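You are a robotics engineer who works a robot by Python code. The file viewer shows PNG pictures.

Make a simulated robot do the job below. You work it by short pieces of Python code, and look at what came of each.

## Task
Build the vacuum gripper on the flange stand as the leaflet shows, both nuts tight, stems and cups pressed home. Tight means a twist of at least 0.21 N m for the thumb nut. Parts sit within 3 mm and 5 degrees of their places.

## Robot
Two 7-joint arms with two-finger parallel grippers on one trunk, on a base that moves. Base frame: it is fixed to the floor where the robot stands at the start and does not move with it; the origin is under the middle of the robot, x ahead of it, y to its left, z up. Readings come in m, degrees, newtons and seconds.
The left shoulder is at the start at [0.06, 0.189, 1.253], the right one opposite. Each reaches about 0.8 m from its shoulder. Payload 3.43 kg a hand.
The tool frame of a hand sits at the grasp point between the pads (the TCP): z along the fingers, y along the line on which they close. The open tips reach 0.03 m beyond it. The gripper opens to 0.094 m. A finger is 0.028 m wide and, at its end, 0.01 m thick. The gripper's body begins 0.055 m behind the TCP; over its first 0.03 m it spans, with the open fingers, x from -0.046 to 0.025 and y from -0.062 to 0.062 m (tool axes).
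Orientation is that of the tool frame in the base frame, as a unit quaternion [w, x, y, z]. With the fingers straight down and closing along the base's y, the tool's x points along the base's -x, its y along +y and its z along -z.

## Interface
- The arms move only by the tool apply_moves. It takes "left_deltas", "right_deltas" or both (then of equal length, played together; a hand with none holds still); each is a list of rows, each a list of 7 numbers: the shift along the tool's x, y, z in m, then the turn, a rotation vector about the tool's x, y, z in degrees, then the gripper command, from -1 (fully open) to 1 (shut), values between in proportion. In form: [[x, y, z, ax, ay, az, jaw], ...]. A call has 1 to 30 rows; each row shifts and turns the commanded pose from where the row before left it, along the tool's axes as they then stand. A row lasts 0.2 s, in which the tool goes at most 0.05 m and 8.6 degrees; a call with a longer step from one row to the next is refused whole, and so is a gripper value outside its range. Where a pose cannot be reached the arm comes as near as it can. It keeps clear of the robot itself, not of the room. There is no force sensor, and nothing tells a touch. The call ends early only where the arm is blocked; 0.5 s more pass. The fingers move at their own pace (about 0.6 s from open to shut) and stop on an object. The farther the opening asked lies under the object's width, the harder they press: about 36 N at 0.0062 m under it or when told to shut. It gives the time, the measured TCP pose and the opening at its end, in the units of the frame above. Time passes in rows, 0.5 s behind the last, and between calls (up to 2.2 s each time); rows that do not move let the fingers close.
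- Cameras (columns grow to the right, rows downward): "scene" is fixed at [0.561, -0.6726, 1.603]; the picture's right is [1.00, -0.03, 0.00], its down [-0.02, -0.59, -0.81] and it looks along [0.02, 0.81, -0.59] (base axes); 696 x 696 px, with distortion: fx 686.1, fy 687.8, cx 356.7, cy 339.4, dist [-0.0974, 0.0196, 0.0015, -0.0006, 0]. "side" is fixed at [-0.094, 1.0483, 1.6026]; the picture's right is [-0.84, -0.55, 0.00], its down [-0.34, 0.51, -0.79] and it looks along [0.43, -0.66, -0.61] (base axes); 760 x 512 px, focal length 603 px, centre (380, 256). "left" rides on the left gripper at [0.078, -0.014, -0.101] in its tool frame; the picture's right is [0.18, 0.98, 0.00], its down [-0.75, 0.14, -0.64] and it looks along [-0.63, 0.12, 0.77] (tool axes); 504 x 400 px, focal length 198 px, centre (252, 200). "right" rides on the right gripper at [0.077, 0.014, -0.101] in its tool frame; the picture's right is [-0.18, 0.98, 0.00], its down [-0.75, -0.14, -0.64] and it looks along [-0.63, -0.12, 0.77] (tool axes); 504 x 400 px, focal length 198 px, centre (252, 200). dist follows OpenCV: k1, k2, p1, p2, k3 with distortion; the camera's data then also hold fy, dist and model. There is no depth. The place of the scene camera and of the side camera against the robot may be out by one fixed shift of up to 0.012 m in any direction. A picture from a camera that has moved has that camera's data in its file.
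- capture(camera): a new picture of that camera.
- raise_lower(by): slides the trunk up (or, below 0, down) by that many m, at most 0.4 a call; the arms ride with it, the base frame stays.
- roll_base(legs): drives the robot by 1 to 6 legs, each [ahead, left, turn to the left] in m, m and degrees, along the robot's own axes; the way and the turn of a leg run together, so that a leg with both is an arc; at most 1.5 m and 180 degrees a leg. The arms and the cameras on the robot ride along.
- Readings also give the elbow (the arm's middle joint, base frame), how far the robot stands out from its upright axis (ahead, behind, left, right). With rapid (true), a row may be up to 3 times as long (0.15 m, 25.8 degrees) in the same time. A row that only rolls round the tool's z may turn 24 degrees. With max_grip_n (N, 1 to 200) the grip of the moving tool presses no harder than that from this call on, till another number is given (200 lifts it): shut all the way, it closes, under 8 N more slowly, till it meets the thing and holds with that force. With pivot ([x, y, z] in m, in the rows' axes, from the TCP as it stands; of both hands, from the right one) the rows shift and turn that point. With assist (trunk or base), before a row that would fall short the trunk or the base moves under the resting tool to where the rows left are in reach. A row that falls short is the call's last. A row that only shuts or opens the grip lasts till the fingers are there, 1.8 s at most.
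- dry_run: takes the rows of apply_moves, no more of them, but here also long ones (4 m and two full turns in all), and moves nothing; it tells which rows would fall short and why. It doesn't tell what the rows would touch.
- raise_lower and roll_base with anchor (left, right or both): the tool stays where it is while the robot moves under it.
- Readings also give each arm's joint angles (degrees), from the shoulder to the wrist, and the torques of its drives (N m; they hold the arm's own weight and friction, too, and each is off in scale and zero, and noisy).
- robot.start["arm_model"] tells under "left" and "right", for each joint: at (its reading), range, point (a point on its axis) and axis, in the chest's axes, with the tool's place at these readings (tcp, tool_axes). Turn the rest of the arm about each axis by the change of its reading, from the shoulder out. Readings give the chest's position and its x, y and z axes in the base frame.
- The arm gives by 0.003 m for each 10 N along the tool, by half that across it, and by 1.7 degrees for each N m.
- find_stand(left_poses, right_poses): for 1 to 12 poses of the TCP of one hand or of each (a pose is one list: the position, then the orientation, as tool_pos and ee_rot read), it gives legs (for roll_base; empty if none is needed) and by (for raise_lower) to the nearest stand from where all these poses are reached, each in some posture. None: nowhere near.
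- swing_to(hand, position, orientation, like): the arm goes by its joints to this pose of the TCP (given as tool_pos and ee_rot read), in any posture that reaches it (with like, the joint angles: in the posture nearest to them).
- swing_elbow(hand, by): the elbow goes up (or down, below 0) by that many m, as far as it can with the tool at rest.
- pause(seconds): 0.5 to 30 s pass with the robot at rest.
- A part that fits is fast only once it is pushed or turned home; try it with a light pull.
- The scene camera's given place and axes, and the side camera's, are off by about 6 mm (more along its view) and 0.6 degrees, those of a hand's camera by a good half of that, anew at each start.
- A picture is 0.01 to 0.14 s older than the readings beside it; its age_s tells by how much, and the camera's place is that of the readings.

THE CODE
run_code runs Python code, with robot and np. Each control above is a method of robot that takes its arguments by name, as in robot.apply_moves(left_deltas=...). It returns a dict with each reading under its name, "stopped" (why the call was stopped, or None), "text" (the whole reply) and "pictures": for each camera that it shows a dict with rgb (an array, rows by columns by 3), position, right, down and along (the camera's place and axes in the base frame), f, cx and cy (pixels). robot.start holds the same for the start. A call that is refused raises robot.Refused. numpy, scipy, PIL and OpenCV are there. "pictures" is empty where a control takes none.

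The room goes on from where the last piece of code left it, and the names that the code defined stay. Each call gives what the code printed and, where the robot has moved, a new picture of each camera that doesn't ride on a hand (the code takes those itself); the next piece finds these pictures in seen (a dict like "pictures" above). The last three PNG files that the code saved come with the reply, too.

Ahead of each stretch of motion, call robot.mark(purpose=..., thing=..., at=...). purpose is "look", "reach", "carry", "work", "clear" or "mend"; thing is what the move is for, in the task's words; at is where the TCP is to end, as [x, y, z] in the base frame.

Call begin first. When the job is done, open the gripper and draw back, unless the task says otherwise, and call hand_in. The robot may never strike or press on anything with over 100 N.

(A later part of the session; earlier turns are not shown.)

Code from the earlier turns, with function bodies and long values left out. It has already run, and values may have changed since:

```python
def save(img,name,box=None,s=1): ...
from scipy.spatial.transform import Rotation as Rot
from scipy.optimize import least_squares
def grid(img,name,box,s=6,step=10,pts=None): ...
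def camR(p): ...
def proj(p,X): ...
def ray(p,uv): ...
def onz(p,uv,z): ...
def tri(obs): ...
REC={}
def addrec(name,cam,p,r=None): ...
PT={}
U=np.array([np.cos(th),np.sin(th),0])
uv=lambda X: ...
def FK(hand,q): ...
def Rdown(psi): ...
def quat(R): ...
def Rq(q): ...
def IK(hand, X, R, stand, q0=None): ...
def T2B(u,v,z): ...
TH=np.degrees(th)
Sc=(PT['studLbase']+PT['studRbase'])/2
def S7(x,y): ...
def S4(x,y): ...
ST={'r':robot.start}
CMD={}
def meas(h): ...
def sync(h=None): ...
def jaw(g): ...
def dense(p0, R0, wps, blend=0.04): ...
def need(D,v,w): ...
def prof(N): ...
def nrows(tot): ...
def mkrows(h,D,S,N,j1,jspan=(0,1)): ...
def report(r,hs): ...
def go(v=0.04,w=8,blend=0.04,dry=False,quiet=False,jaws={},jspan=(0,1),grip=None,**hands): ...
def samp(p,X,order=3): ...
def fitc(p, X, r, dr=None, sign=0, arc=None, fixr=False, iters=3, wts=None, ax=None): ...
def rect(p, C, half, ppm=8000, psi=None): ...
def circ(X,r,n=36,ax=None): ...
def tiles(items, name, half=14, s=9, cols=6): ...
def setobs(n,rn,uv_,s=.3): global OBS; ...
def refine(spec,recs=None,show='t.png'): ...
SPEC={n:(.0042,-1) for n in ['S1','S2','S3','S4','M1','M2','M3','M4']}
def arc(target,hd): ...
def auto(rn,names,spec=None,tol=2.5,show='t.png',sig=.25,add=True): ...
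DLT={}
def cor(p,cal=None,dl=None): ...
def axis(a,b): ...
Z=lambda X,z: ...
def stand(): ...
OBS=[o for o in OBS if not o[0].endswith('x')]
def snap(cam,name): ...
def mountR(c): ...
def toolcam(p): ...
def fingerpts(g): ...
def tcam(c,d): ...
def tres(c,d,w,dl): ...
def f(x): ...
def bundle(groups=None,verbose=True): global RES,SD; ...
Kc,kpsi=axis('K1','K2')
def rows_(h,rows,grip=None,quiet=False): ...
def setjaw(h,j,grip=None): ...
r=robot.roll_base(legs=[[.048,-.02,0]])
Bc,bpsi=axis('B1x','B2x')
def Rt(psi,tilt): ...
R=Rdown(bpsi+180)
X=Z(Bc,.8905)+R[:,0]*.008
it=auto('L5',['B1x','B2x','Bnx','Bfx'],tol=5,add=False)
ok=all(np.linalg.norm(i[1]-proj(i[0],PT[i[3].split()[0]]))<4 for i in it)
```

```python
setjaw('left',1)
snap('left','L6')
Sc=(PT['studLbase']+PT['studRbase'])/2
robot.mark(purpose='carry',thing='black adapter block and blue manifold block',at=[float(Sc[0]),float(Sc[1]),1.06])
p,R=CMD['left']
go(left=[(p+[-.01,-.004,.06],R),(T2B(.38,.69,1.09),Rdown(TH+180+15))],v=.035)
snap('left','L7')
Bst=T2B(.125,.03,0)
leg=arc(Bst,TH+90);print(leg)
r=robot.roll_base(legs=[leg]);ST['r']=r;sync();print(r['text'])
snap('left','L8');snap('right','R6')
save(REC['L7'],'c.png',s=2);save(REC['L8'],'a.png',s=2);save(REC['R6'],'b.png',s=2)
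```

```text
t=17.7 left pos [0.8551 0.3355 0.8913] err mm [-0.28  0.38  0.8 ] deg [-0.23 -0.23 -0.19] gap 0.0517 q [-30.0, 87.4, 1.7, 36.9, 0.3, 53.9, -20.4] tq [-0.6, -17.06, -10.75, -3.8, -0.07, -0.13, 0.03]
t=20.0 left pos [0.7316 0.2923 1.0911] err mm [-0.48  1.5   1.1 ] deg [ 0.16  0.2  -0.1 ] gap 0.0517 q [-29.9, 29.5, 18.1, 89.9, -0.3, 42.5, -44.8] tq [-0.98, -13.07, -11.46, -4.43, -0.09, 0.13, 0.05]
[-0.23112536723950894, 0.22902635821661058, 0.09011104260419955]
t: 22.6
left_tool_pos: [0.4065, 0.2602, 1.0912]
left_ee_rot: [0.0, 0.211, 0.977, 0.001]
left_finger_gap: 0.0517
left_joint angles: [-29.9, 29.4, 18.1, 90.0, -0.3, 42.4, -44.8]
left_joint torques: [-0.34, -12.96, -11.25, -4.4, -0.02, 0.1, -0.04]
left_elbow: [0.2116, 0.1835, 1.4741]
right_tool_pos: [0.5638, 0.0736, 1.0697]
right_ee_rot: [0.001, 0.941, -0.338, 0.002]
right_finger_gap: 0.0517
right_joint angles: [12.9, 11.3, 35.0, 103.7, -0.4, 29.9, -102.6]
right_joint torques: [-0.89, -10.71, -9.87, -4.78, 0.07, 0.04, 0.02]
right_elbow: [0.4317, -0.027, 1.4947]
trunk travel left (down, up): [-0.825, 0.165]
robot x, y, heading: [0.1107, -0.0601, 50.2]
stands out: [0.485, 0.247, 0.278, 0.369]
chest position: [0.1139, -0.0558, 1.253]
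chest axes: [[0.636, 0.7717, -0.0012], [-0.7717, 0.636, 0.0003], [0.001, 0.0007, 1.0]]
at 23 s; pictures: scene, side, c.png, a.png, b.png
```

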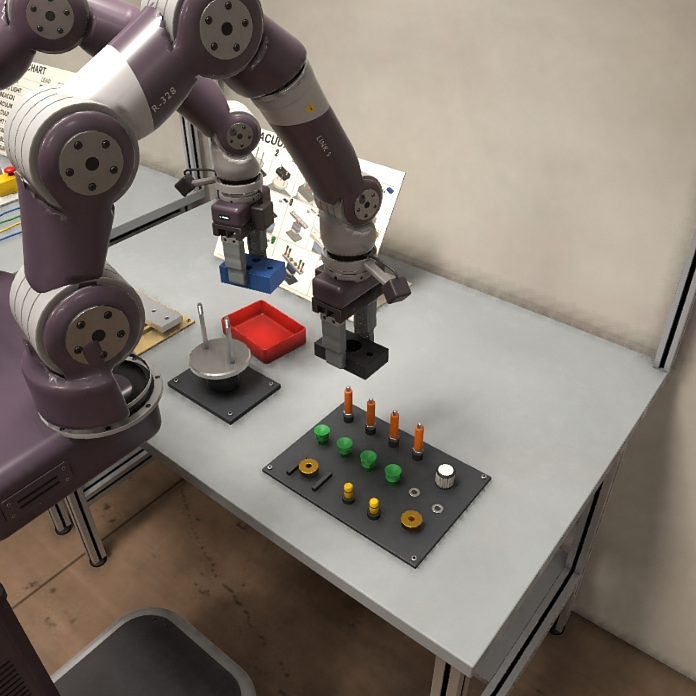

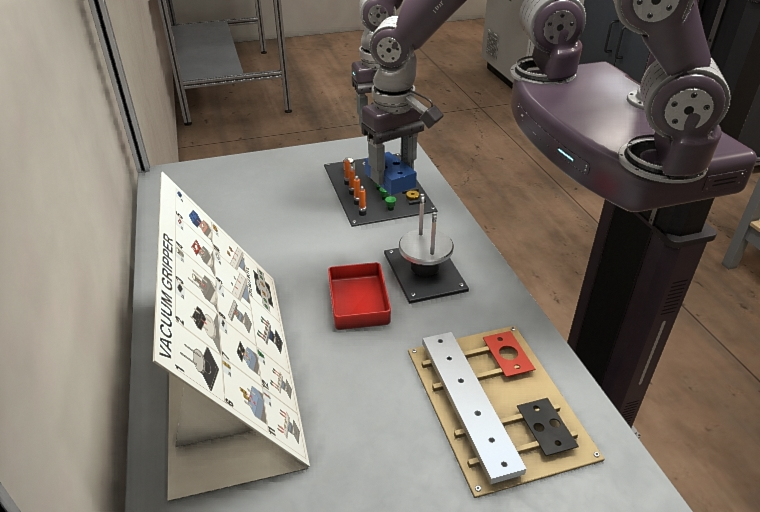

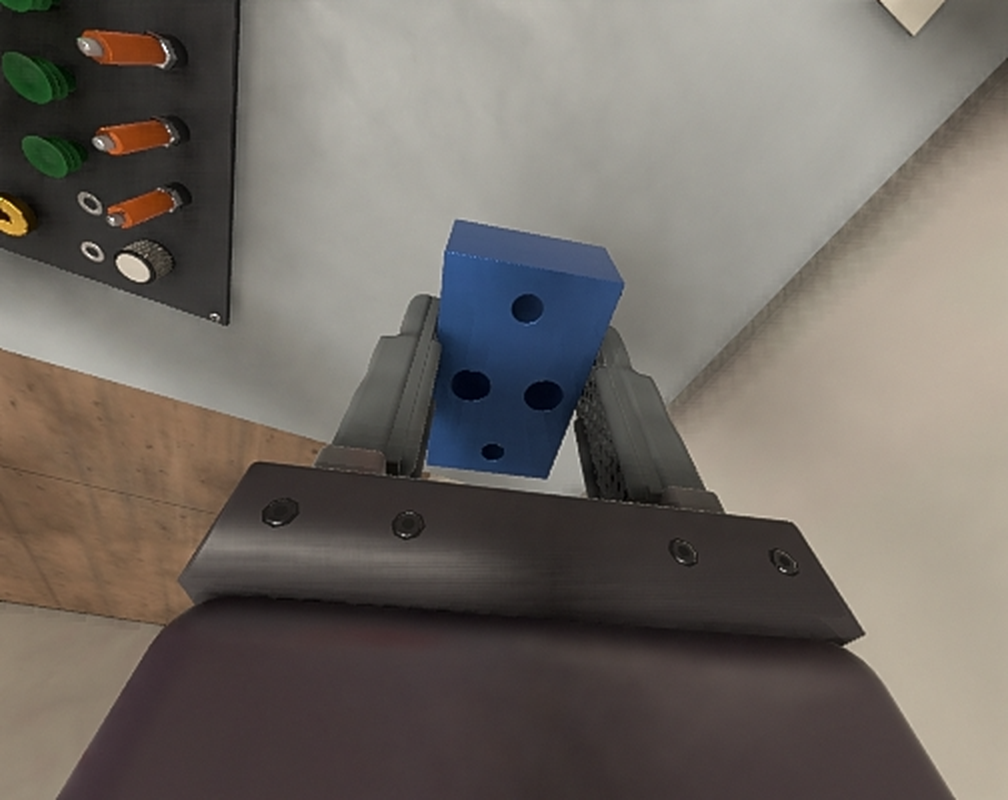

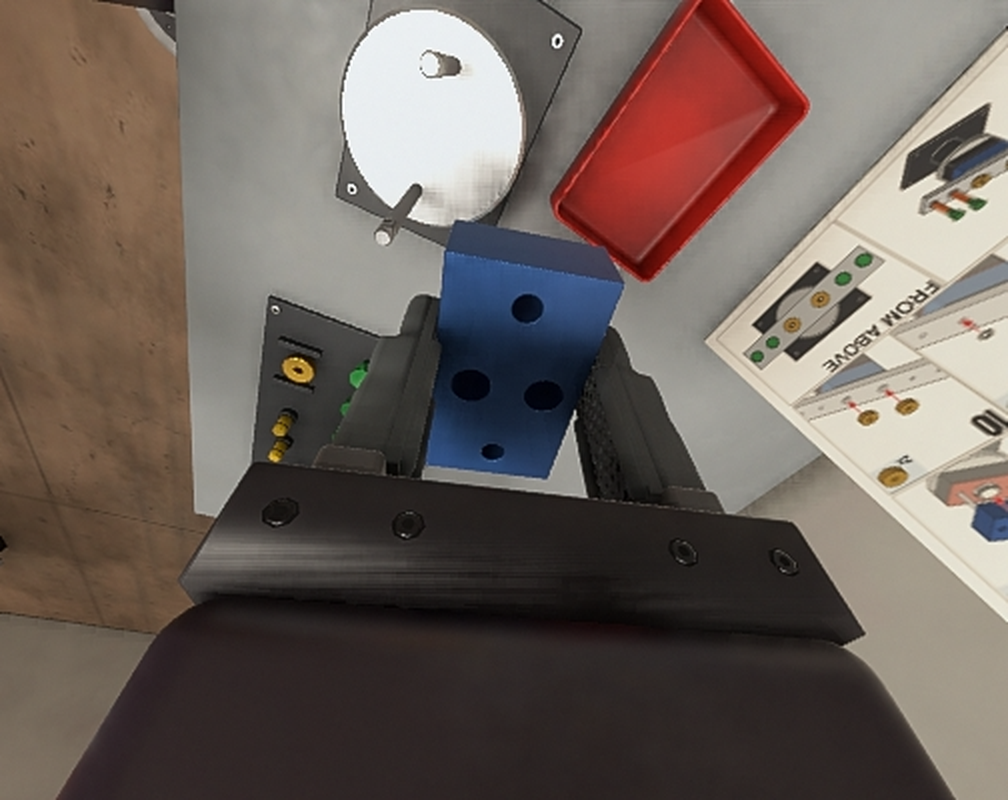

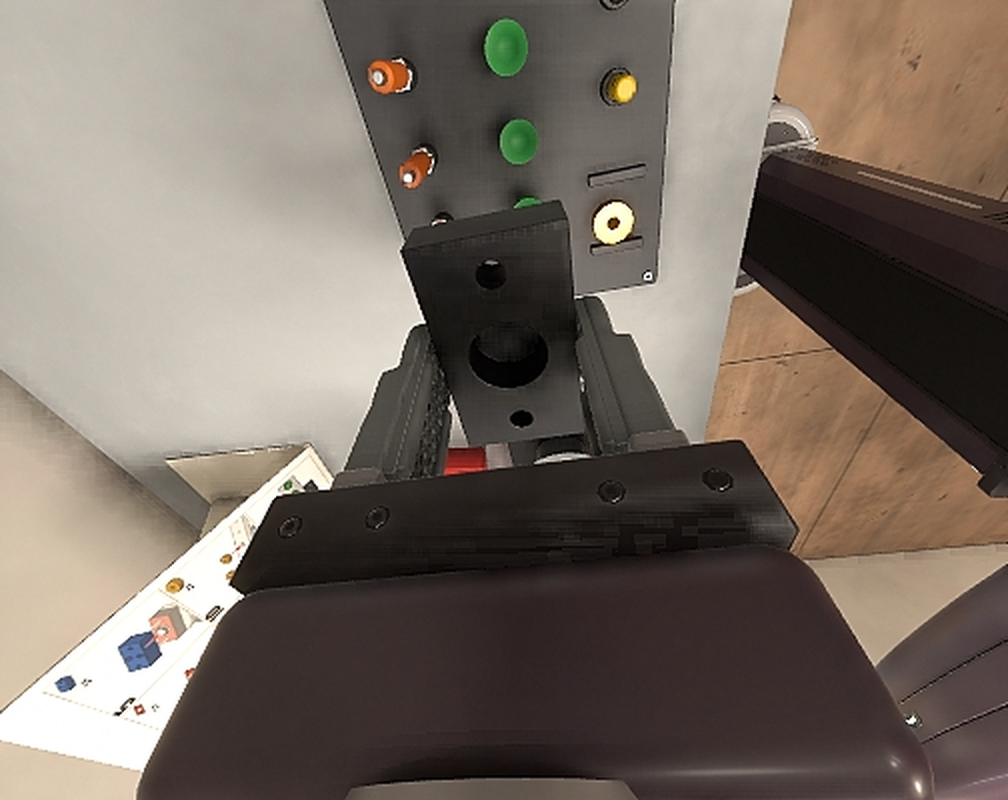

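```python
SPEC['nutA']=SPEC['nutB']=(.0042,1);SPEC['wa']=SPEC['wb']=(.008,-1)
it=auto('L8',['S2','S4','M1','nutA'],tol=4)+auto('R6',['M1','nutA'],tol=4)+auto('R5',['M1','M2','M3','wa','wb','nutA'],tol=4)+auto('L7',['M3','wa','wb'],tol=4)
tiles(it,'t.png',half=12,s=7,cols=8)
bundle()
p=cor(REC['L8'])
pts=np.concatenate([proj(p,circ(PT[n],.004,16)) for n in ['studLtop','studRtop','studLbase','studRbase']]+[proj(p,circ((PT['studLbase']+PT['studRbase'])/2,.053,72))])
grid(p,'a.png',(160,0,300,135),8,pts=pts)
```

```text
L8 S2 dpx [ 0.54 -0.02] dmm [0.16 0.79] r 3.46 e 0.06 True
L8 S4 dpx [0.67 0.22] dmm [0.4  0.76] r 3.24 e 0.05 True
L8 M1 dpx [ 0.6  -0.03] dmm [0.2  1.09] r 3.8 e 0.19 True
L8 nutA dpx [ 0.69 -0.11] dmm [0.1  1.45] r 4.15 e 0.24 True
R6 M1 dpx [ 0.13 -0.29] dmm [ 0.24 -0.45] r 3.83 e 0.14 True
R6 nutA dpx [0.51 2.54] dmm [-3.33  1.82] r 4.37 e 0.14 True
R5 M1 dpx [-0.12  0.4 ] dmm [-1.05  0.71] r 4.02 e 0.15 True
R5 M2 dpx [0.2  0.57] dmm [-1.    0.05] r 3.5 e 0.16 True
R5 M3 dpx [0.28 0.75] dmm [-1.18  0.37] r 3.48 e 0.13 True
R5 wa dpx [-0.07  0.56] dmm [-0.83  0.55] r 7.67 e 0.14 True
R5 wb dpx [0.17 0.62] dmm [-1.07  0.26] r 7.81 e 0.15 True
R5 nutA dpx [0.04 1.05] dmm [-2.9   1.24] r 1.65 e 0.08 False
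L7 M3 dpx [-0.12  0.39] dmm [ 0.62 -0.76] r 4.05 e 0.33 True
L7 wa dpx [-0.5   0.45] dmm [ 0.33 -1.31] r 7.84 e 0.2 True
L7 wb dpx [-0.33  0.45] dmm [ 0.46 -1.18] r 7.78 e 0.15 True
left [-3.16 -2.87  6.36] [ 0.16 -0.03  0.16] sd [0.27 0.28 0.36]
right [-1.69 -1.57 -5.89] [-0.32  0.09 -0.04] sd [0.26 0.28 0.42]
rms 0.48 pose noise [0.43 0.4  0.35 0.02 0.02 0.03]
at 23 s; pictures: t.png, a.png
```

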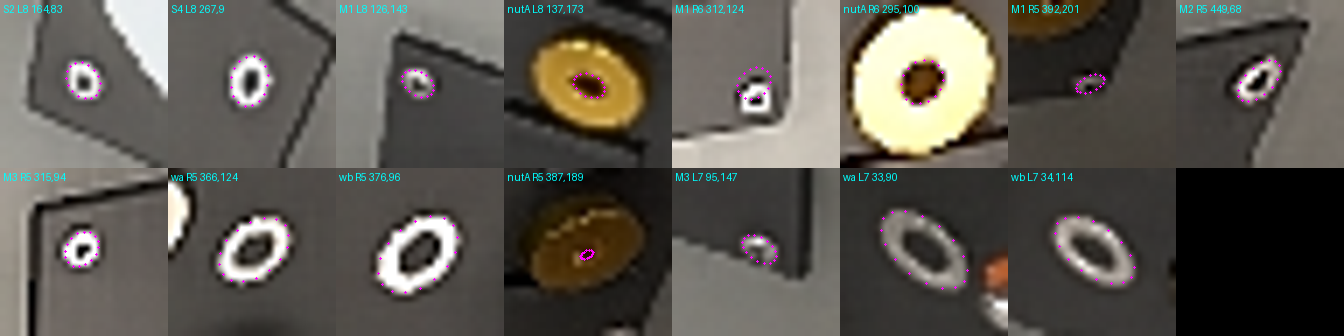

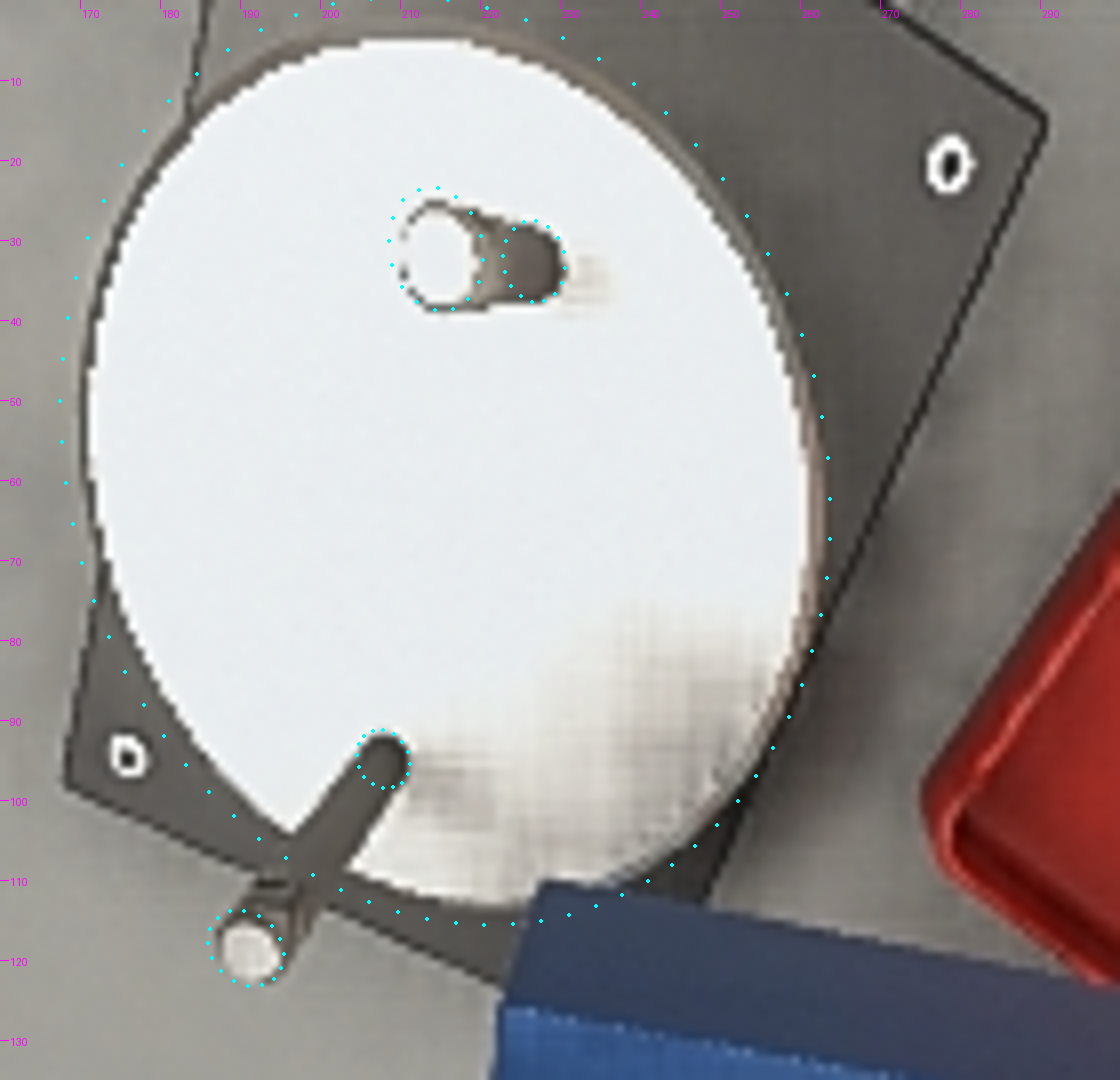

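```python
setobs('studLtop','L8',(215.1,32.0),.3);setobs('studRtop','L8',(191.1,118.8),.3);setobs('studLbase','L8',(226.6,32.9),.4);setobs('studRbase','L8',(208.1,95.3),.4)
p=cor(REC['R6']);X,rr,e=fitc(p,onz(p,(324,137.7),PT['M1'][2]),.0036,sign=-1);setobs('M1','R6',proj(p,X),.3)
OBS=[o for o in OBS if not(o[0]=='M3' and o[1]=='L7')]
bundle()
for n in ['studLtop','studRtop','studLbase','studRbase','S1','S2','S3','S4']: print(n,uv(PT[n]),SD[n])
def inhand(rn,holes,x0,z0,zs=.001,items=None):
    # holes: (x,y,r,sign) on the part's top face; returns centre in tool frame and yaw
    p=toolcam(REC[rn]); px=[]
    for hx,hy,r,sg in holes:
        X,rr,e=fitc(p,[x0+hx,hy,z0],r,dr=min(.7*r,.004),sign=sg);X,rr,e=fitc(p,X,r,sign=sg); px.append(proj(p,X))
        if items is not None: items.append((p,px[-1],proj(p,circ(X,rr,20)),f'{rn} r{rr*1000:.2f} e{e:.2f}'))
    Hs=np.array([[h[0],h[1],0] for h in holes])
    f=lambda x:np.r_[(proj(p,x[:3]+Rot.from_euler('z',x[3]).apply(Hs))-px).ravel()/.15,(x[2]-z0)/zs]
    s=least_squares(f,[x0,0,z0,0],x_scale=.001)
    print(rn,'in hand mm',np.round(s.x[:3]*1000,2),'yaw',round(np.degrees(s.x[3]),2),'res px',np.round(s.fun[:-1]*.15,2))
    return s.x
HK=[(.032,0,.0047,1),(-.032,0,.0047,1),(0,0,.0146,1)]
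HB=[(.032,0,.0047,1),(-.032,0,.0047,1),(0,.013,.0069,1),(0,-.013,.0069,1)]
it=[]
for rn in['R4','R5','R6']: hK=inhand(rn,HK,0,.019,items=it)
for rn in['L6','L7','L8']: hB=inhand(rn,HB,-.009,.013,items=it)
tiles(it,'t.png',half=22,s=5,cols=7)
```

```text
left [-3.14 -2.83  6.15] [ 0.17 -0.04  0.19] sd [0.26 0.27 0.36]
right [-1.74 -1.39 -5.98] [-0.25  0.1  -0.01] sd [0.26 0.28 0.42]
rms 0.49 pose noise [0.47 0.55 0.39 0.03 0.02 0.03]
studLtop [0.0893 0.4007 1.0075] [0.4192 0.4717 0.804 ]
studRtop [0.1532 0.4005 1.0075] [0.4117 0.4462 0.7967]
studLbase [0.0893 0.4007 0.9188] [0.4212 0.4736 0.7734]
studRbase [0.1533 0.4005 0.9188] [0.4125 0.4479 0.7715]
S1 [0.0536 0.3523 0.8603] [0.5588 0.7435 0.564 ]
S2 [0.1888 0.3525 0.8604] [0.3912 0.4119 0.556 ]
S3 [0.1887 0.4483 0.8604] [0.4121 0.4506 0.5585]
S4 [0.0532 0.4484 0.8604] [0.4762 0.5302 0.5605]
R4 in hand mm [ 0.38 -0.17 18.72] yaw -0.01 res px [ 0.03  0.03  0.03  0.03 -0.06 -0.06]
R5 in hand mm [-0.54 -0.3  19.85] yaw -0.27 res px [ 0.03 -0.11  0.05 -0.1  -0.08  0.23]
R6 in hand mm [ 0.42 -0.14 18.82] yaw -0.01 res px [ 0.01 -0.    0.01 -0.02 -0.02  0.02]
L6 in hand mm [-9.58  0.25 14.32] yaw 0.05 res px [-0.03  0.04 -0.01  0.09  0.1   0.   -0.06 -0.12]
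L7 in hand mm [-9.61  0.31 14.5 ] yaw -0.02 res px [ 0.01 -0.03 -0.03  0.08  0.   -0.04  0.01  0.02]
L8 in hand mm [-9.67  0.33 14.57] yaw -0.02 res px [ 0.01 -0.01 -0.    0.11 -0.   -0.03 -0.   -0.04]
at 23 s; pictures: t.png
```

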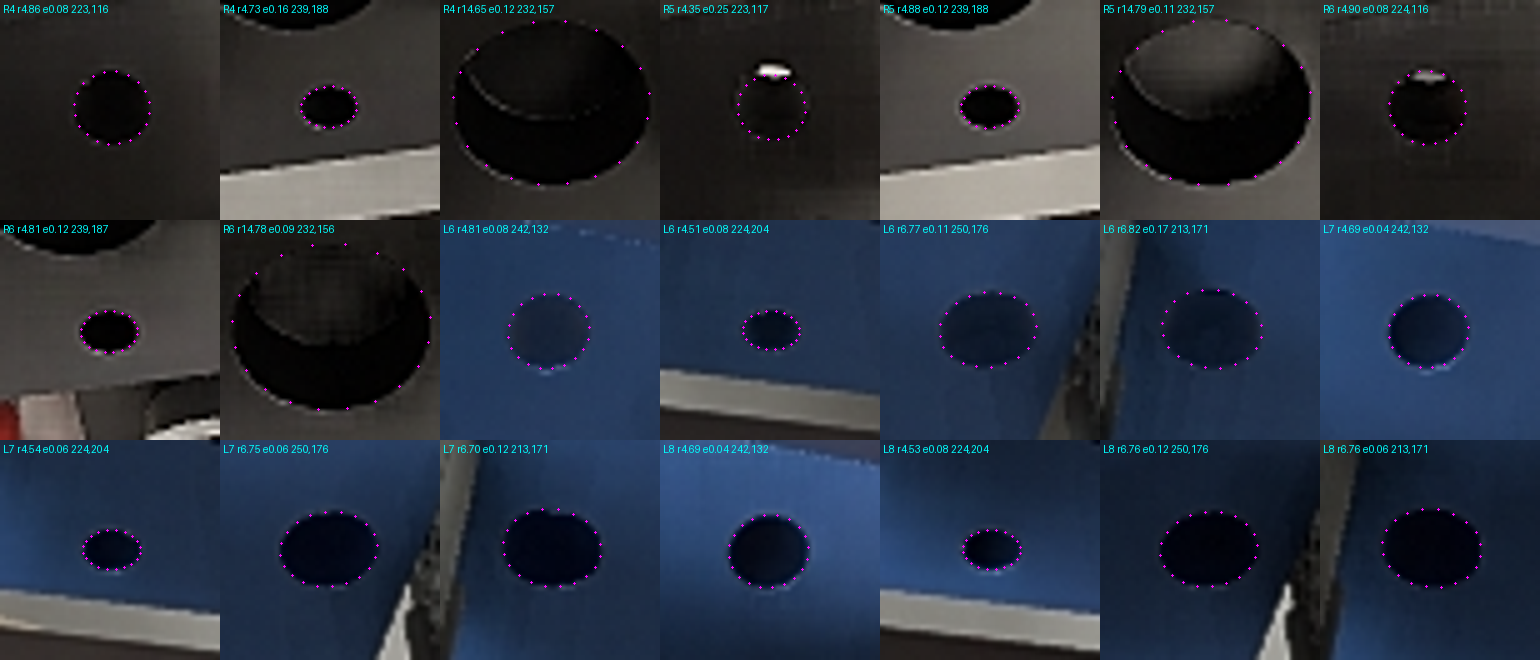

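```python
Sc,spsi=axis('studLtop','studRtop');print(Sc,spsi)
robot.mark(purpose='carry',thing='black adapter block',at=[float(Sc[0]),float(Sc[1]),0.958])
R=Rdown(spsi); hov=Z(Sc,Sc[2]+.008+.0388)-R@[hK[0],hK[1],0]
parkL=(T2B(-.35,.28,1.08),Rdown(TH+180+30))
kw=dict(left=[parkL],right=[(hov+U*.04+[0,0,.016],R),(hov,R)])
go(dry=True,**kw)
go(**kw)
snap('right','R7');snap('left','L9')
p=cor(REC['R7'])
def standpts(p):
    return np.concatenate([proj(p,circ(PT[n],.004,12)) for n in ['studLtop','studRtop','studLbase','studRbase','S1','S2','S3','S4']]+[proj(p,circ((PT['studLbase']+PT['studRbase'])/2,.051,72))])
grid(p,'a.png',(150,0,350,230),5,pts=standpts(p));save(REC['L9'],'b.png',s=2)
```

```text
[0.3484 0.2321 1.0075] -39.67197061032649
16 every row is in reach
t=27.0 left pos [-0.092   0.4386  1.0803] err mm [ 0.02 -0.07  0.3 ] deg [ 0.13  0.22 -0.15] gap 0.0517 q [55.7, 15.4, 26.1, 108.0, -0.4, 30.2, -115.5] tq [-0.15, -9.58, -10.03, -3.44, 0.01, 0.15, -0.04]
t=27.0 right pos [0.3495 0.2326 1.0548] err mm [1.53 0.39 0.51] deg [0.08 0.22 0.05] gap 0.0517 q [-31.1, 18.0, 33.9, 97.2, 0.4, 30.8, -59.2] tq [-1.5, -12.4, -10.14, -4.72, 0.07, 0.09, 0.03]
at 27 s; pictures: scene, side, a.png, b.png
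```

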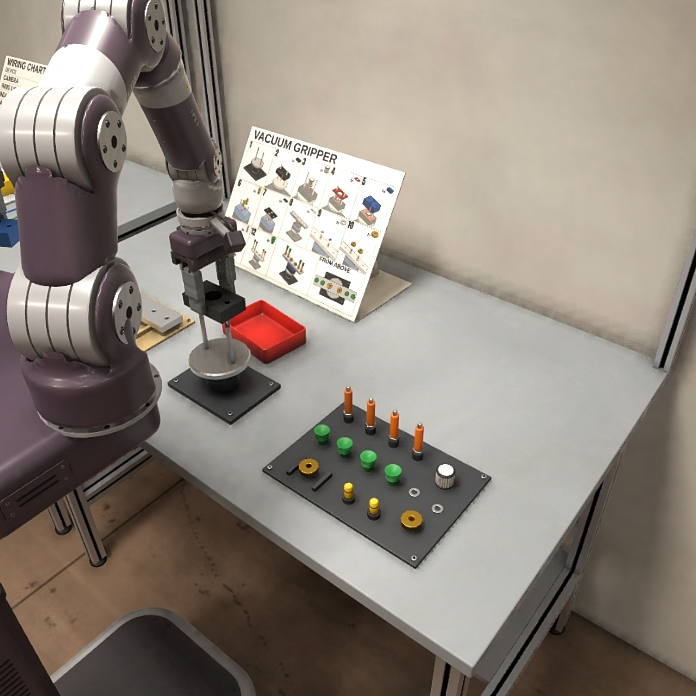

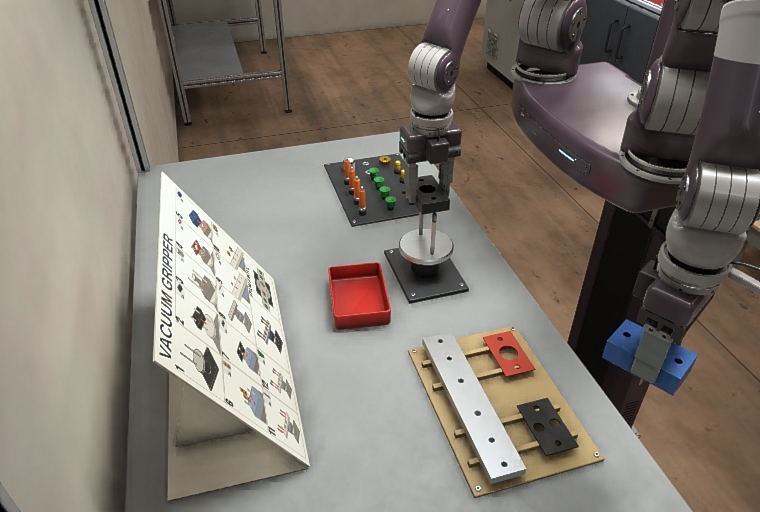

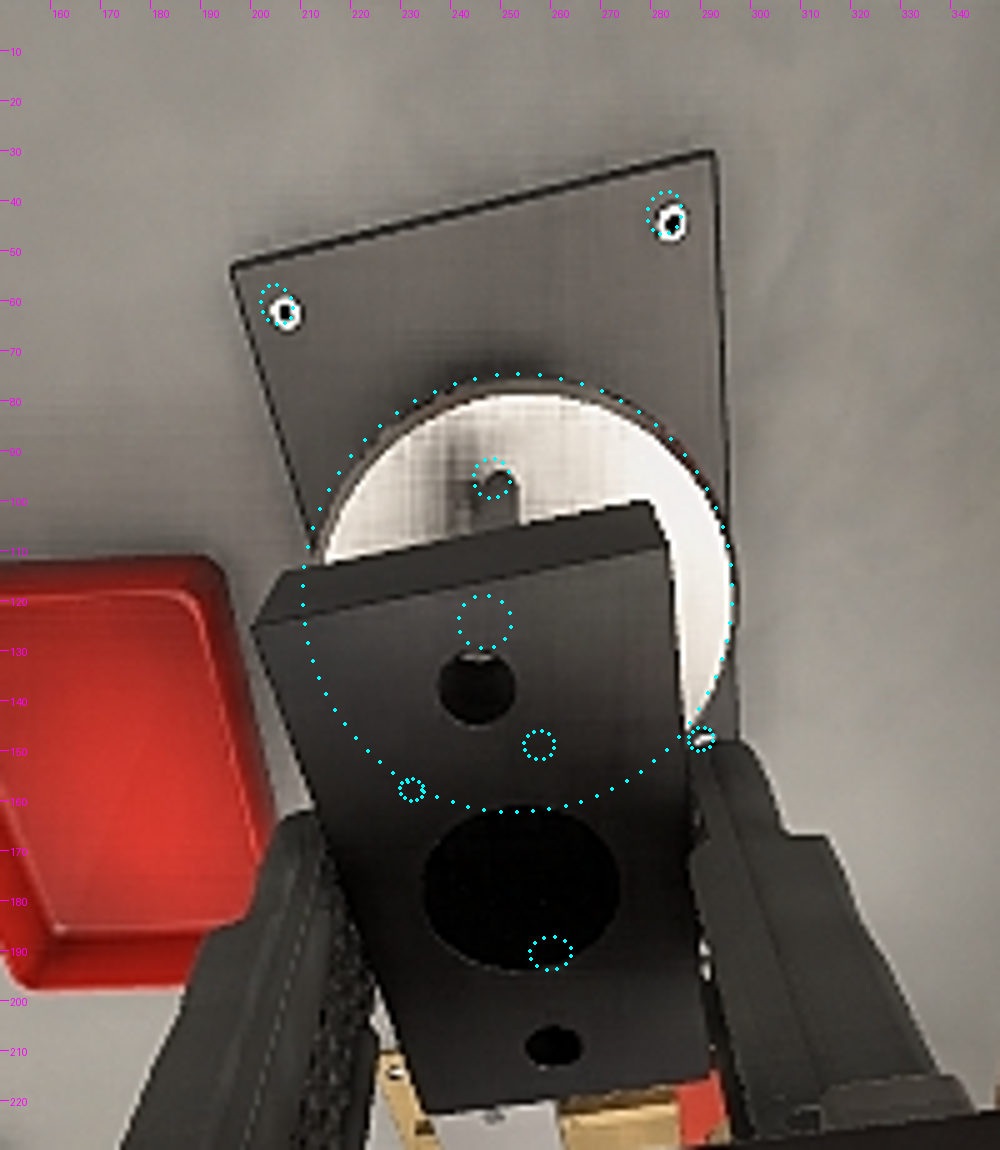

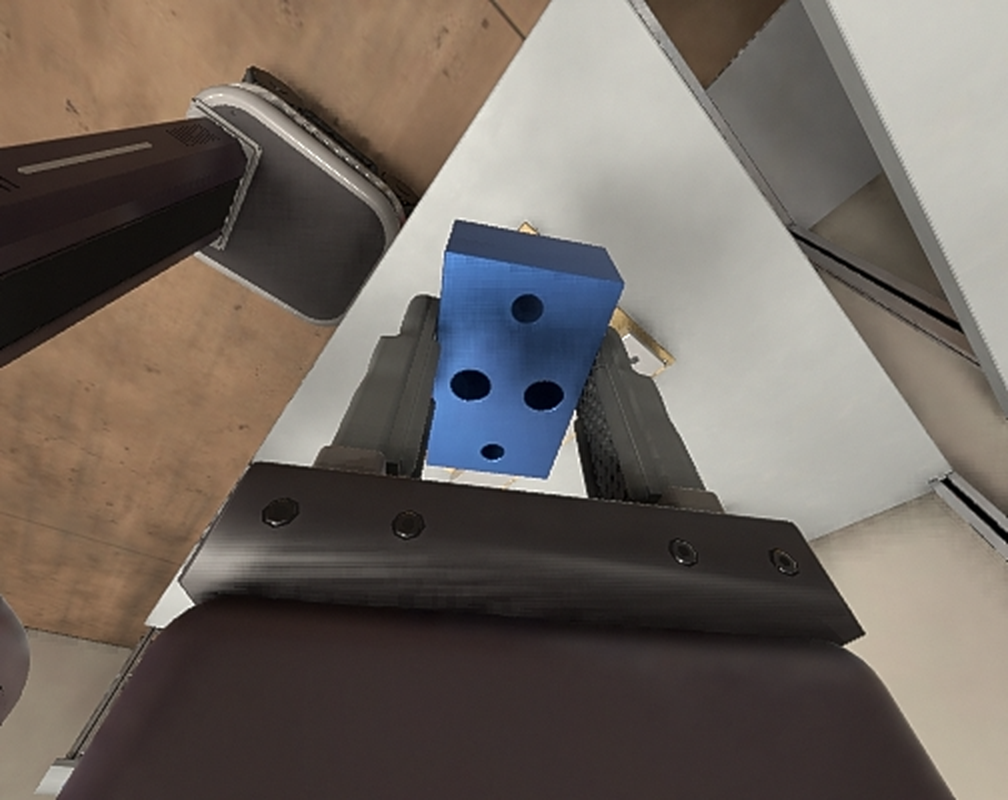

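```python
def locate(rn,feats,verbose=True,sp=.0012,sr=.07):
    # feats: (X world, uv, sigma). Returns true tool pose in the model's frame
    p=REC[rn]; X=np.array([f[0] for f in feats]); u_=np.array([f[1] for f in feats]); sg=np.array([f[2] for f in feats])[:,None]
    f=lambda d:np.r_[((proj(cor(p,dl=d),X)-u_)/sg).ravel(),d[:3]/sp,d[3:]/np.radians(sr)]
    s=least_squares(f,np.zeros(6),x_scale=.001,loss='soft_l1',f_scale=2); DLT[rn]=s.x
    C=np.linalg.inv(s.jac.T@s.jac)
    pos,Rt_=toolpose(rn)
    if verbose: print(rn,'res px',np.round((s.fun[:-6].reshape(-1,2)*sg).ravel(),2),'d',np.round(s.x[:3]*1000,2),np.round(np.degrees(s.x[3:]),2),'sd',np.round(np.sqrt(np.diag(C))[:3]*1000,2))
    return pos,Rt_
def toolpose(rn):
    q=cor(REC[rn]); t=toolcam(REC[rn]); Rt_=camR(q)@camR(t).T
    return q['position']-Rt_@t['position'],Rt_
def feat(rn,X,r,sg,s=.2,items=None,arc=None,dr=None,fixr=False,seed=None,wts=None):
    p=cor(REC[rn]); X=np.array(X)
    X1,rr,e=fitc(p,X if seed is None else onz(p,seed,X[2]),r,dr=dr or min(max(.7*r,.0025),.004),sign=sg,arc=arc,fixr=True,wts=wts);X1,rr,e=fitc(p,X1,r,sign=sg,arc=arc,fixr=fixr,dr=min(.4*r,.002),wts=wts)
    c=proj(p,X1)
    if items is not None: items.append((p,c,proj(p,circ(X1,rr,24 if r<.02 else 90)),f'{rn} r{rr*1000:.2f} e{e:.2f}'))
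    return (X,c,s)
SC=T2B(.1212,.4005,0); ZF=.9188; ZT=1.0075; spsi=TH-0.05
SU=Rdown(spsi)[:,0]; SV=np.cross([0,0,1.],SU)
def SP(a,b,z): return SC+a*SU+b*SV+np.array([0,0,z])
SCR={'S1':SP(-.0678,-.048,.8604),'S2':SP(.0678,-.048,.8604),'S3':SP(.0678,.048,.8604),'S4':SP(-.0678,.048,.8604)}
p=cor(REC['L8']); X,rr,e=fitc(p,SP(0,0,ZF),.049,dr=.003,sign=-1); print('flange L8',uv(X),rr,e); RF=rr
it=[]
fs=[feat('R7',SCR['S2'],.0034,-1,items=it,seed=(284.2,44.2)),feat('R7',SCR['S3'],.0034,-1,items=it,seed=(207,62.5))]
locate('R7',fs)
fs.append(feat('R7',SP(0,0,ZF),RF,-1,items=it,arc=[(spsi-120,spsi+55)],fixr=True,s=.25))
pos,Rt_=locate('R7',fs)
def herr(pos,Rt_,h,zoff,target,tpsi):
    c=pos+Rt_@(h[:3]+[0,0,zoff]); ax=Rt_@Rot.from_euler('z',h[3]).apply([1,0,0]); dy=(np.degrees(np.arctan2(ax[1],ax[0]))-tpsi+90)%180-90
    e=c-target; print('part off: u,v,z mm',np.round(uv(e)*1000,2),'yaw',round(dy,2),'tilt (u,v) deg',np.round(np.degrees(uv(Rt_[:,2])[:2]),2)); return e,dy
hK2=inhand('R7',HK,0,.019)
e,dy=herr(pos,Rt_,hK,.02,SP(0,0,ZT),spsi)
print('cmd',CMD['right'][0],'true',pos)
tiles(it[:2],'t.png',half=10,s=10);grid(cor(REC['R7']),'a.png',(190,20,310,160),7,pts=np.r_[standpts(cor(REC['R7'])),it[2][2]])
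```

```text
flange L8 [0.121  0.4007 0.9188] 0.04950921204912739 0.15532737776147512
R7 res px [ 0.04  0.   -0.1  -0.03] d [-1.9  -1.03 -1.83] [ 0.03 -0.03 -0.01] sd [0.41 0.62 0.76]
R7 res px [ 0.03  0.02 -0.15 -0.02  0.09 -0.06] d [-1.83 -1.15 -1.71] [ 0.03 -0.03 -0.02] sd [0.38 0.47 0.64]
R7 in hand mm [ 0.41 -0.19 18.85] yaw -0.05 res px [ 0.02  0.03  0.02  0.04 -0.04 -0.07]
part off: u,v,z mm [3.74 1.77 8.17] yaw -0.03 tilt (u,v) deg [-0.02 -0.02]
cmd [0.348  0.2322 1.0543] true [0.3519 0.2311 1.0545]
at 27 s; pictures: t.png, a.png
```

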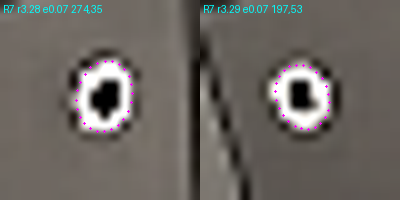

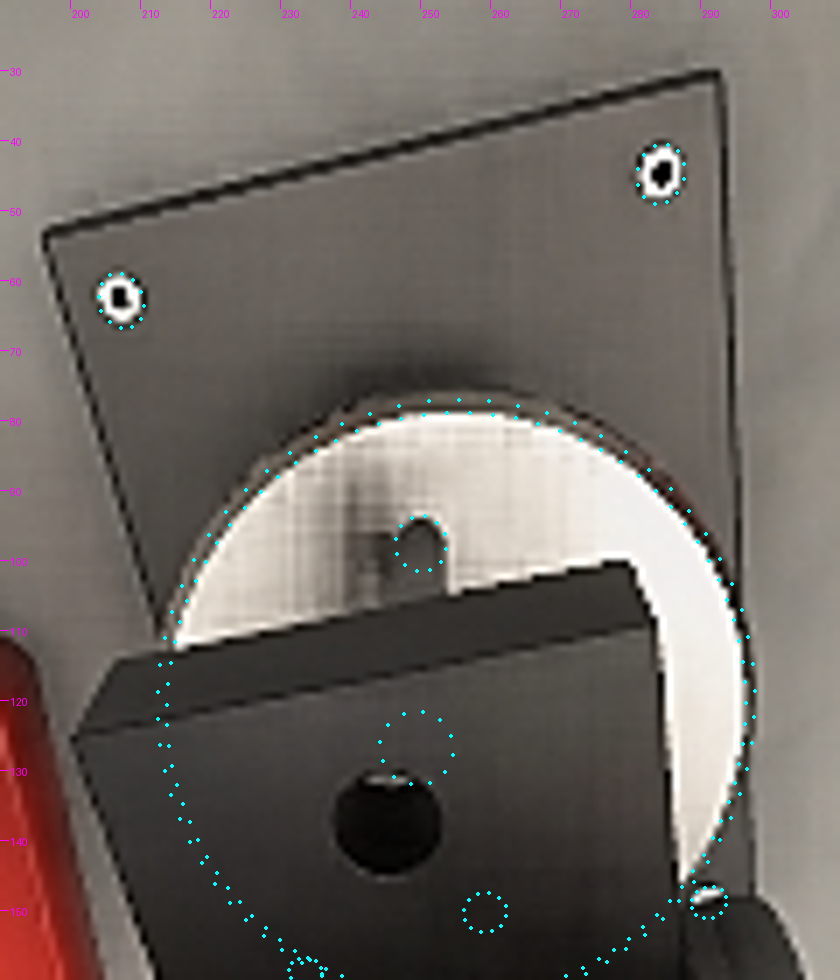

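```python
def aim(h,hp,zoff,target,psi):
    # tool pose that puts the part's point (hp + zoff along tool z) on target, long axis along psi
    R=Rdown(psi)@Rot.from_euler('z',-hp[3]).as_matrix(); return (np.array(target)-R@(hp[:3]+[0,0,zoff]),R)
CMD['right']=(pos,Rt_)
go(right=[aim('right',hK,.02,SP(0,0,ZT+.002),spsi)],v=.004)
snap('right','R8')
def locstand(rn,screws=('S2','S3'),flange=None,extra=[],items=None,guess=None):
    h=REC[rn]['cam']
    # start from the commanded pose
    pos,R=guess or CMD[h]; t=toolcam(REC[rn]); want=pos+R@t['position']; q=cor(REC[rn],dl=0)
    DLT[rn]=np.r_[camR(q).T@(want-q['position']),0,0,0]
    for k in range(2):
        it=[]
        fs=[feat(rn,SCR[s] if s in SCR else PT[s],.0034,-1,items=it,dr=.003 if k==0 else .0015) for s in screws]
        if flange and k: fs.append(feat(rn,SP(0,0,ZF),RF,-1,items=it,arc=flange,fixr=True,s=.25))
        if k: fs+=[feat(rn,*a,items=it,**b) for a,b in extra]
        out=locate(rn,fs,verbose=k==1)
    if items is not None: items+=it
    print('true-cmd uvz mm',np.round(uv(out[0]-CMD[h][0])*1000,2))
    return out
it=[]
pos,Rt_=locstand('R8',flange=[(spsi-120,spsi+55)],items=it)
e,dy=herr(pos,Rt_,hK,.02,SP(0,0,ZT),spsi)
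grid(cor(REC['R8']),'a.png',(190,20,310,160),7,pts=np.r_[standpts(cor(REC['R8'])),it[0][2],it[1][2]])
```

```text
t=27.7 right pos [0.3452 0.2338 1.0484] err mm [-2.63  1.66  0.08] deg [ 0.08  0.22 -0.07] gap 0.0517 q [-31.8, 18.9, 34.2, 96.7, 0.3, 30.1, -58.5] tq [-0.89, -12.95, -9.81, -4.47, 0.21, -0.07, -0.08]
R8 res px [ 0.11  0.06 -0.11 -0.1  -0.08  0.05] d [-1.65  0.08 -1.78] [ 0.02 -0.03  0.01] sd [0.37 0.45 0.61]
true-cmd uvz mm [-0.31  0.01  0.24]
part off: u,v,z mm [-0.34  0.01  2.24] yaw 0.09 tilt (u,v) deg [-0.04  0.  ]
at 28 s; pictures: scene, side, a.png
```

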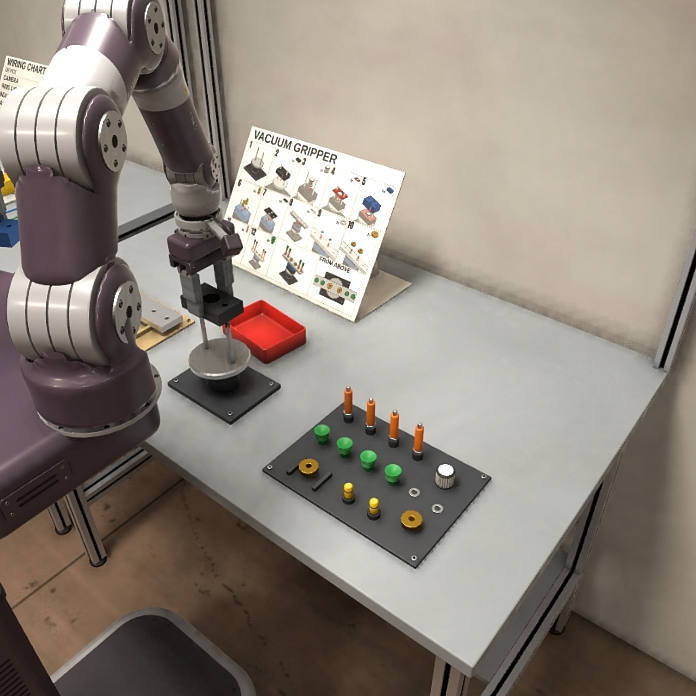

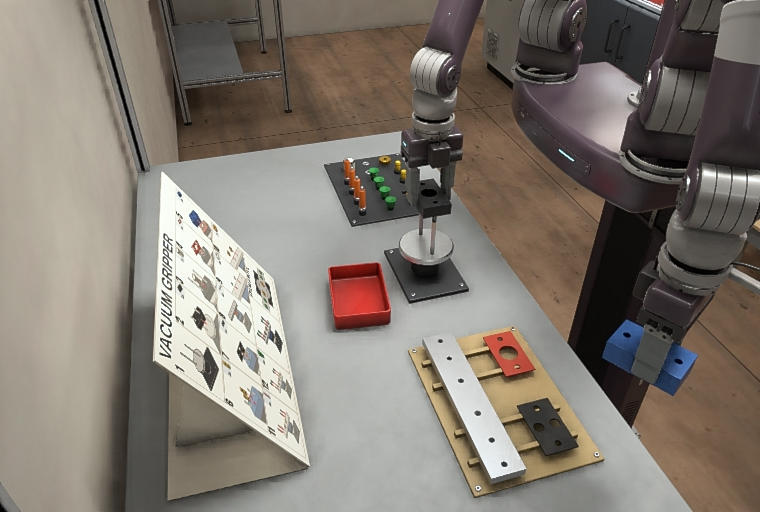

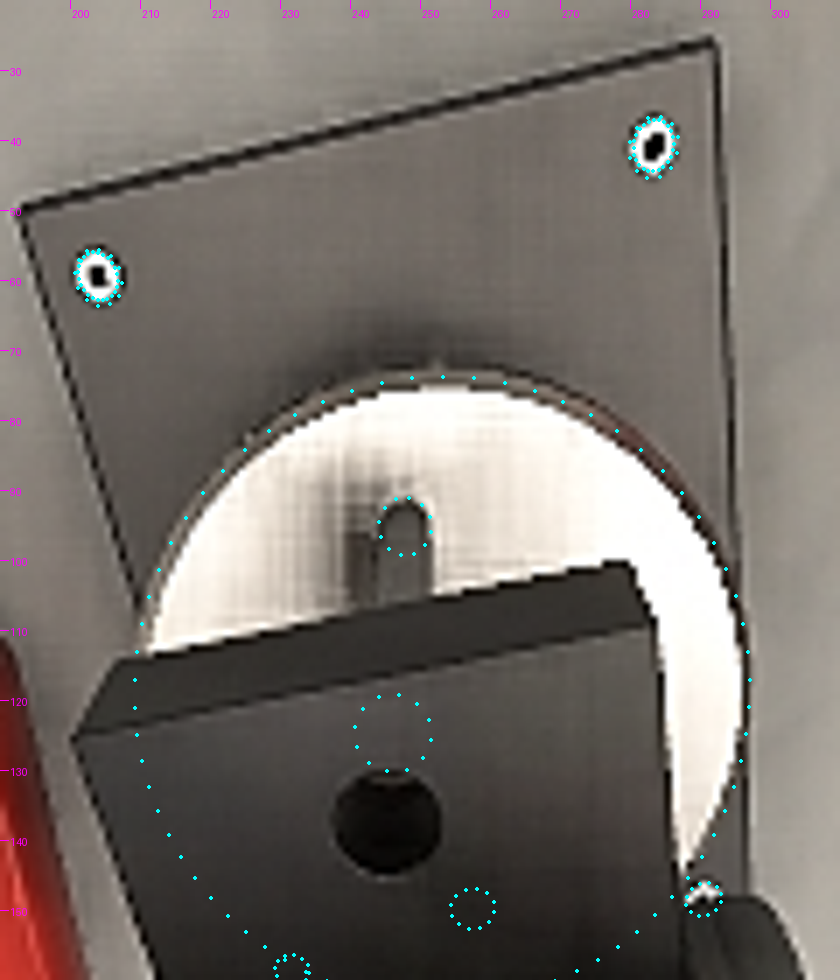

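```python
CMD['right']=(pos*.7+CMD['right'][0]*.3,CMD['right'][1])
go(right=[aim('right',hK,.02,SP(0,0,ZT-.007),spsi)],v=.003)
snap('right','R9')
pos,Rt_=locstand('R9',flange=[(spsi-120,spsi+55)])
h2=inhand('R9',HK,0,.019)
e,dy=herr(pos,Rt_,h2,.02,SP(0,0,ZT),spsi)
save(REC['R9'],'a.png',(170,10,330,240),4)
```

```text
t=28.7 right pos [0.3462 0.2322 1.0395] err mm [-1.63  0.06  0.18] deg [ 0.08  0.22 -0.07] gap 0.0517 q [-31.7, 19.8, 34.8, 96.5, 0.3, 28.8, -58.6] tq [-0.68, -13.21, -9.6, -4.15, 0.2, -0.07, -0.06]
R9 res px [ 0.11  0.01 -0.1  -0.07 -0.04  0.06] d [-0.52 -0.24 -3.07] [ 0.03 -0.02  0.01] sd [0.35 0.44 0.61]
true-cmd uvz mm [ 0.75 -0.47  0.6 ]
R9 in hand mm [ 0.71 -0.12 18.46] yaw -0.1 res px [ 0.01  0.06  0.01  0.06 -0.02 -0.13]
part off: u,v,z mm [ 0.93 -0.5  -6.05] yaw 0.2 tilt (u,v) deg [-0.17 -0.02]
at 29 s; pictures: scene, side, a.png
```

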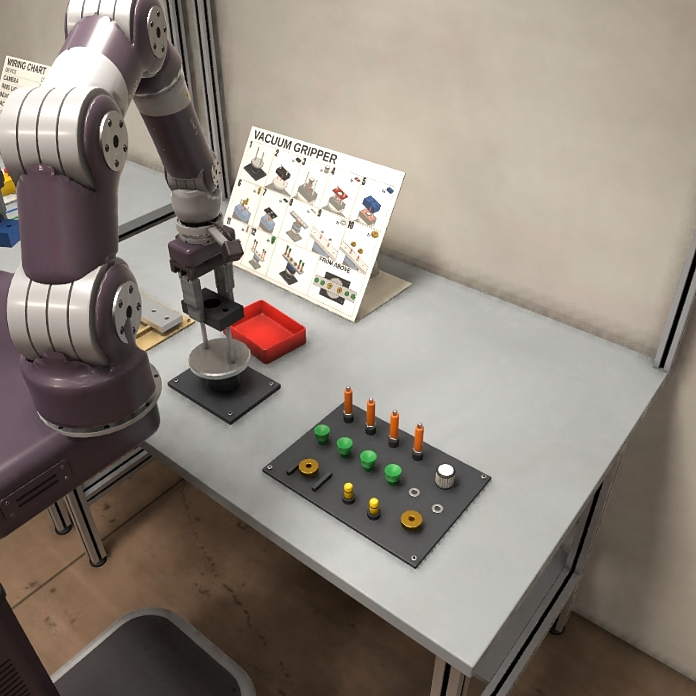

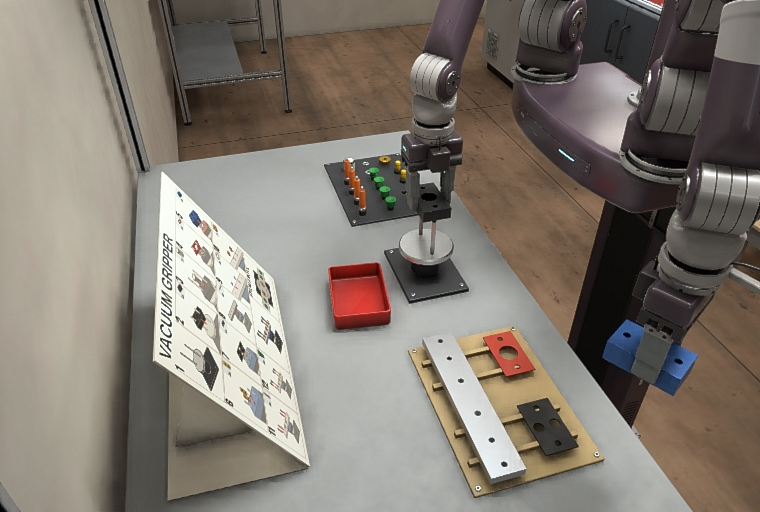

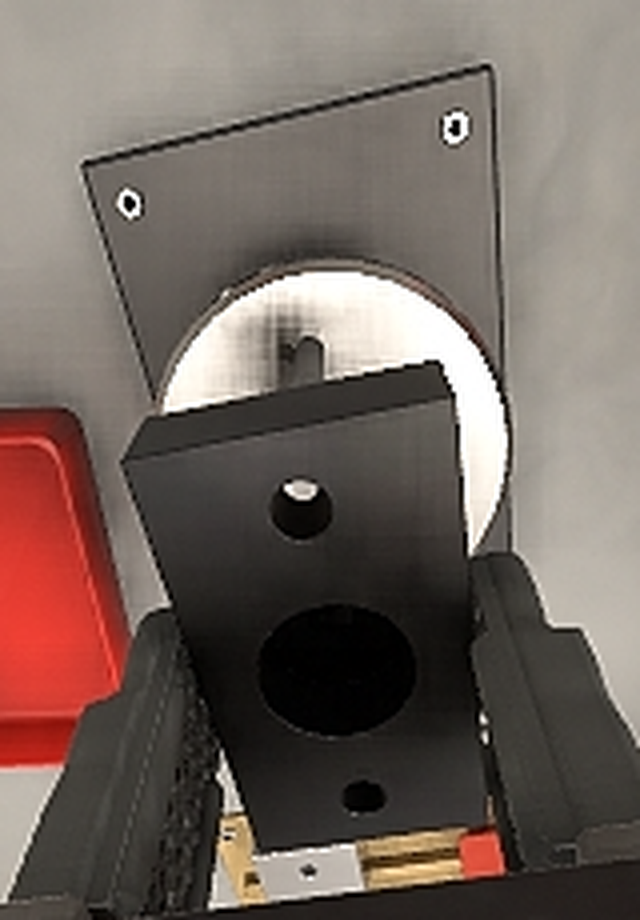

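```python
CMD['right']=(pos*.5+CMD['right'][0]*.5,CMD['right'][1])
go(right=[aim('right',hK,.02,SP(0,0,ZF+.0003),spsi)],v=.012)
snap('right','R10')
pos,Rt_=locstand('R10',screws=('S2','S3'),flange=[(spsi-110,spsi-45),(spsi+40,spsi+60)])
h2=inhand('R10',HK,0,.019)
e,dy=herr(pos,Rt_,h2,.02,SP(0,0,ZF),spsi)
grid(cor(REC['R10']),'a.png',(130,0,370,250),4,pts=standpts(cor(REC['R10'])),step=20)
```

```text
t=30.9 right pos [0.345  0.2329 0.958 ] err mm [-2.83  0.76  0.08] deg [ 0.08  0.22 -0.07] gap 0.0517 q [-31.9, 31.4, 39.2, 90.4, 0.5, 18.9, -58.6] tq [-0.85, -14.03, -9.35, -3.52, 0.15, -0.05, -0.04]
R10 res px [-0.02  0.03 -0.07 -0.1   0.08  0.08] d [-2.3  -0.65 -3.98] [ 0.02 -0.03 -0.01] sd [0.26 0.27 0.34]
true-cmd uvz mm [-0.57 -0.44  1.38]
R10 in hand mm [ 0.02 -0.05 19.19] yaw -0.95 res px [-0.26  0.03 -0.34  0.04  0.6  -0.07]
part off: u,v,z mm [-1.08 -0.62  1.31] yaw 1.05 tilt (u,v) deg [-0.16 -0.15]
at 31 s; pictures: scene, side, a.png
```

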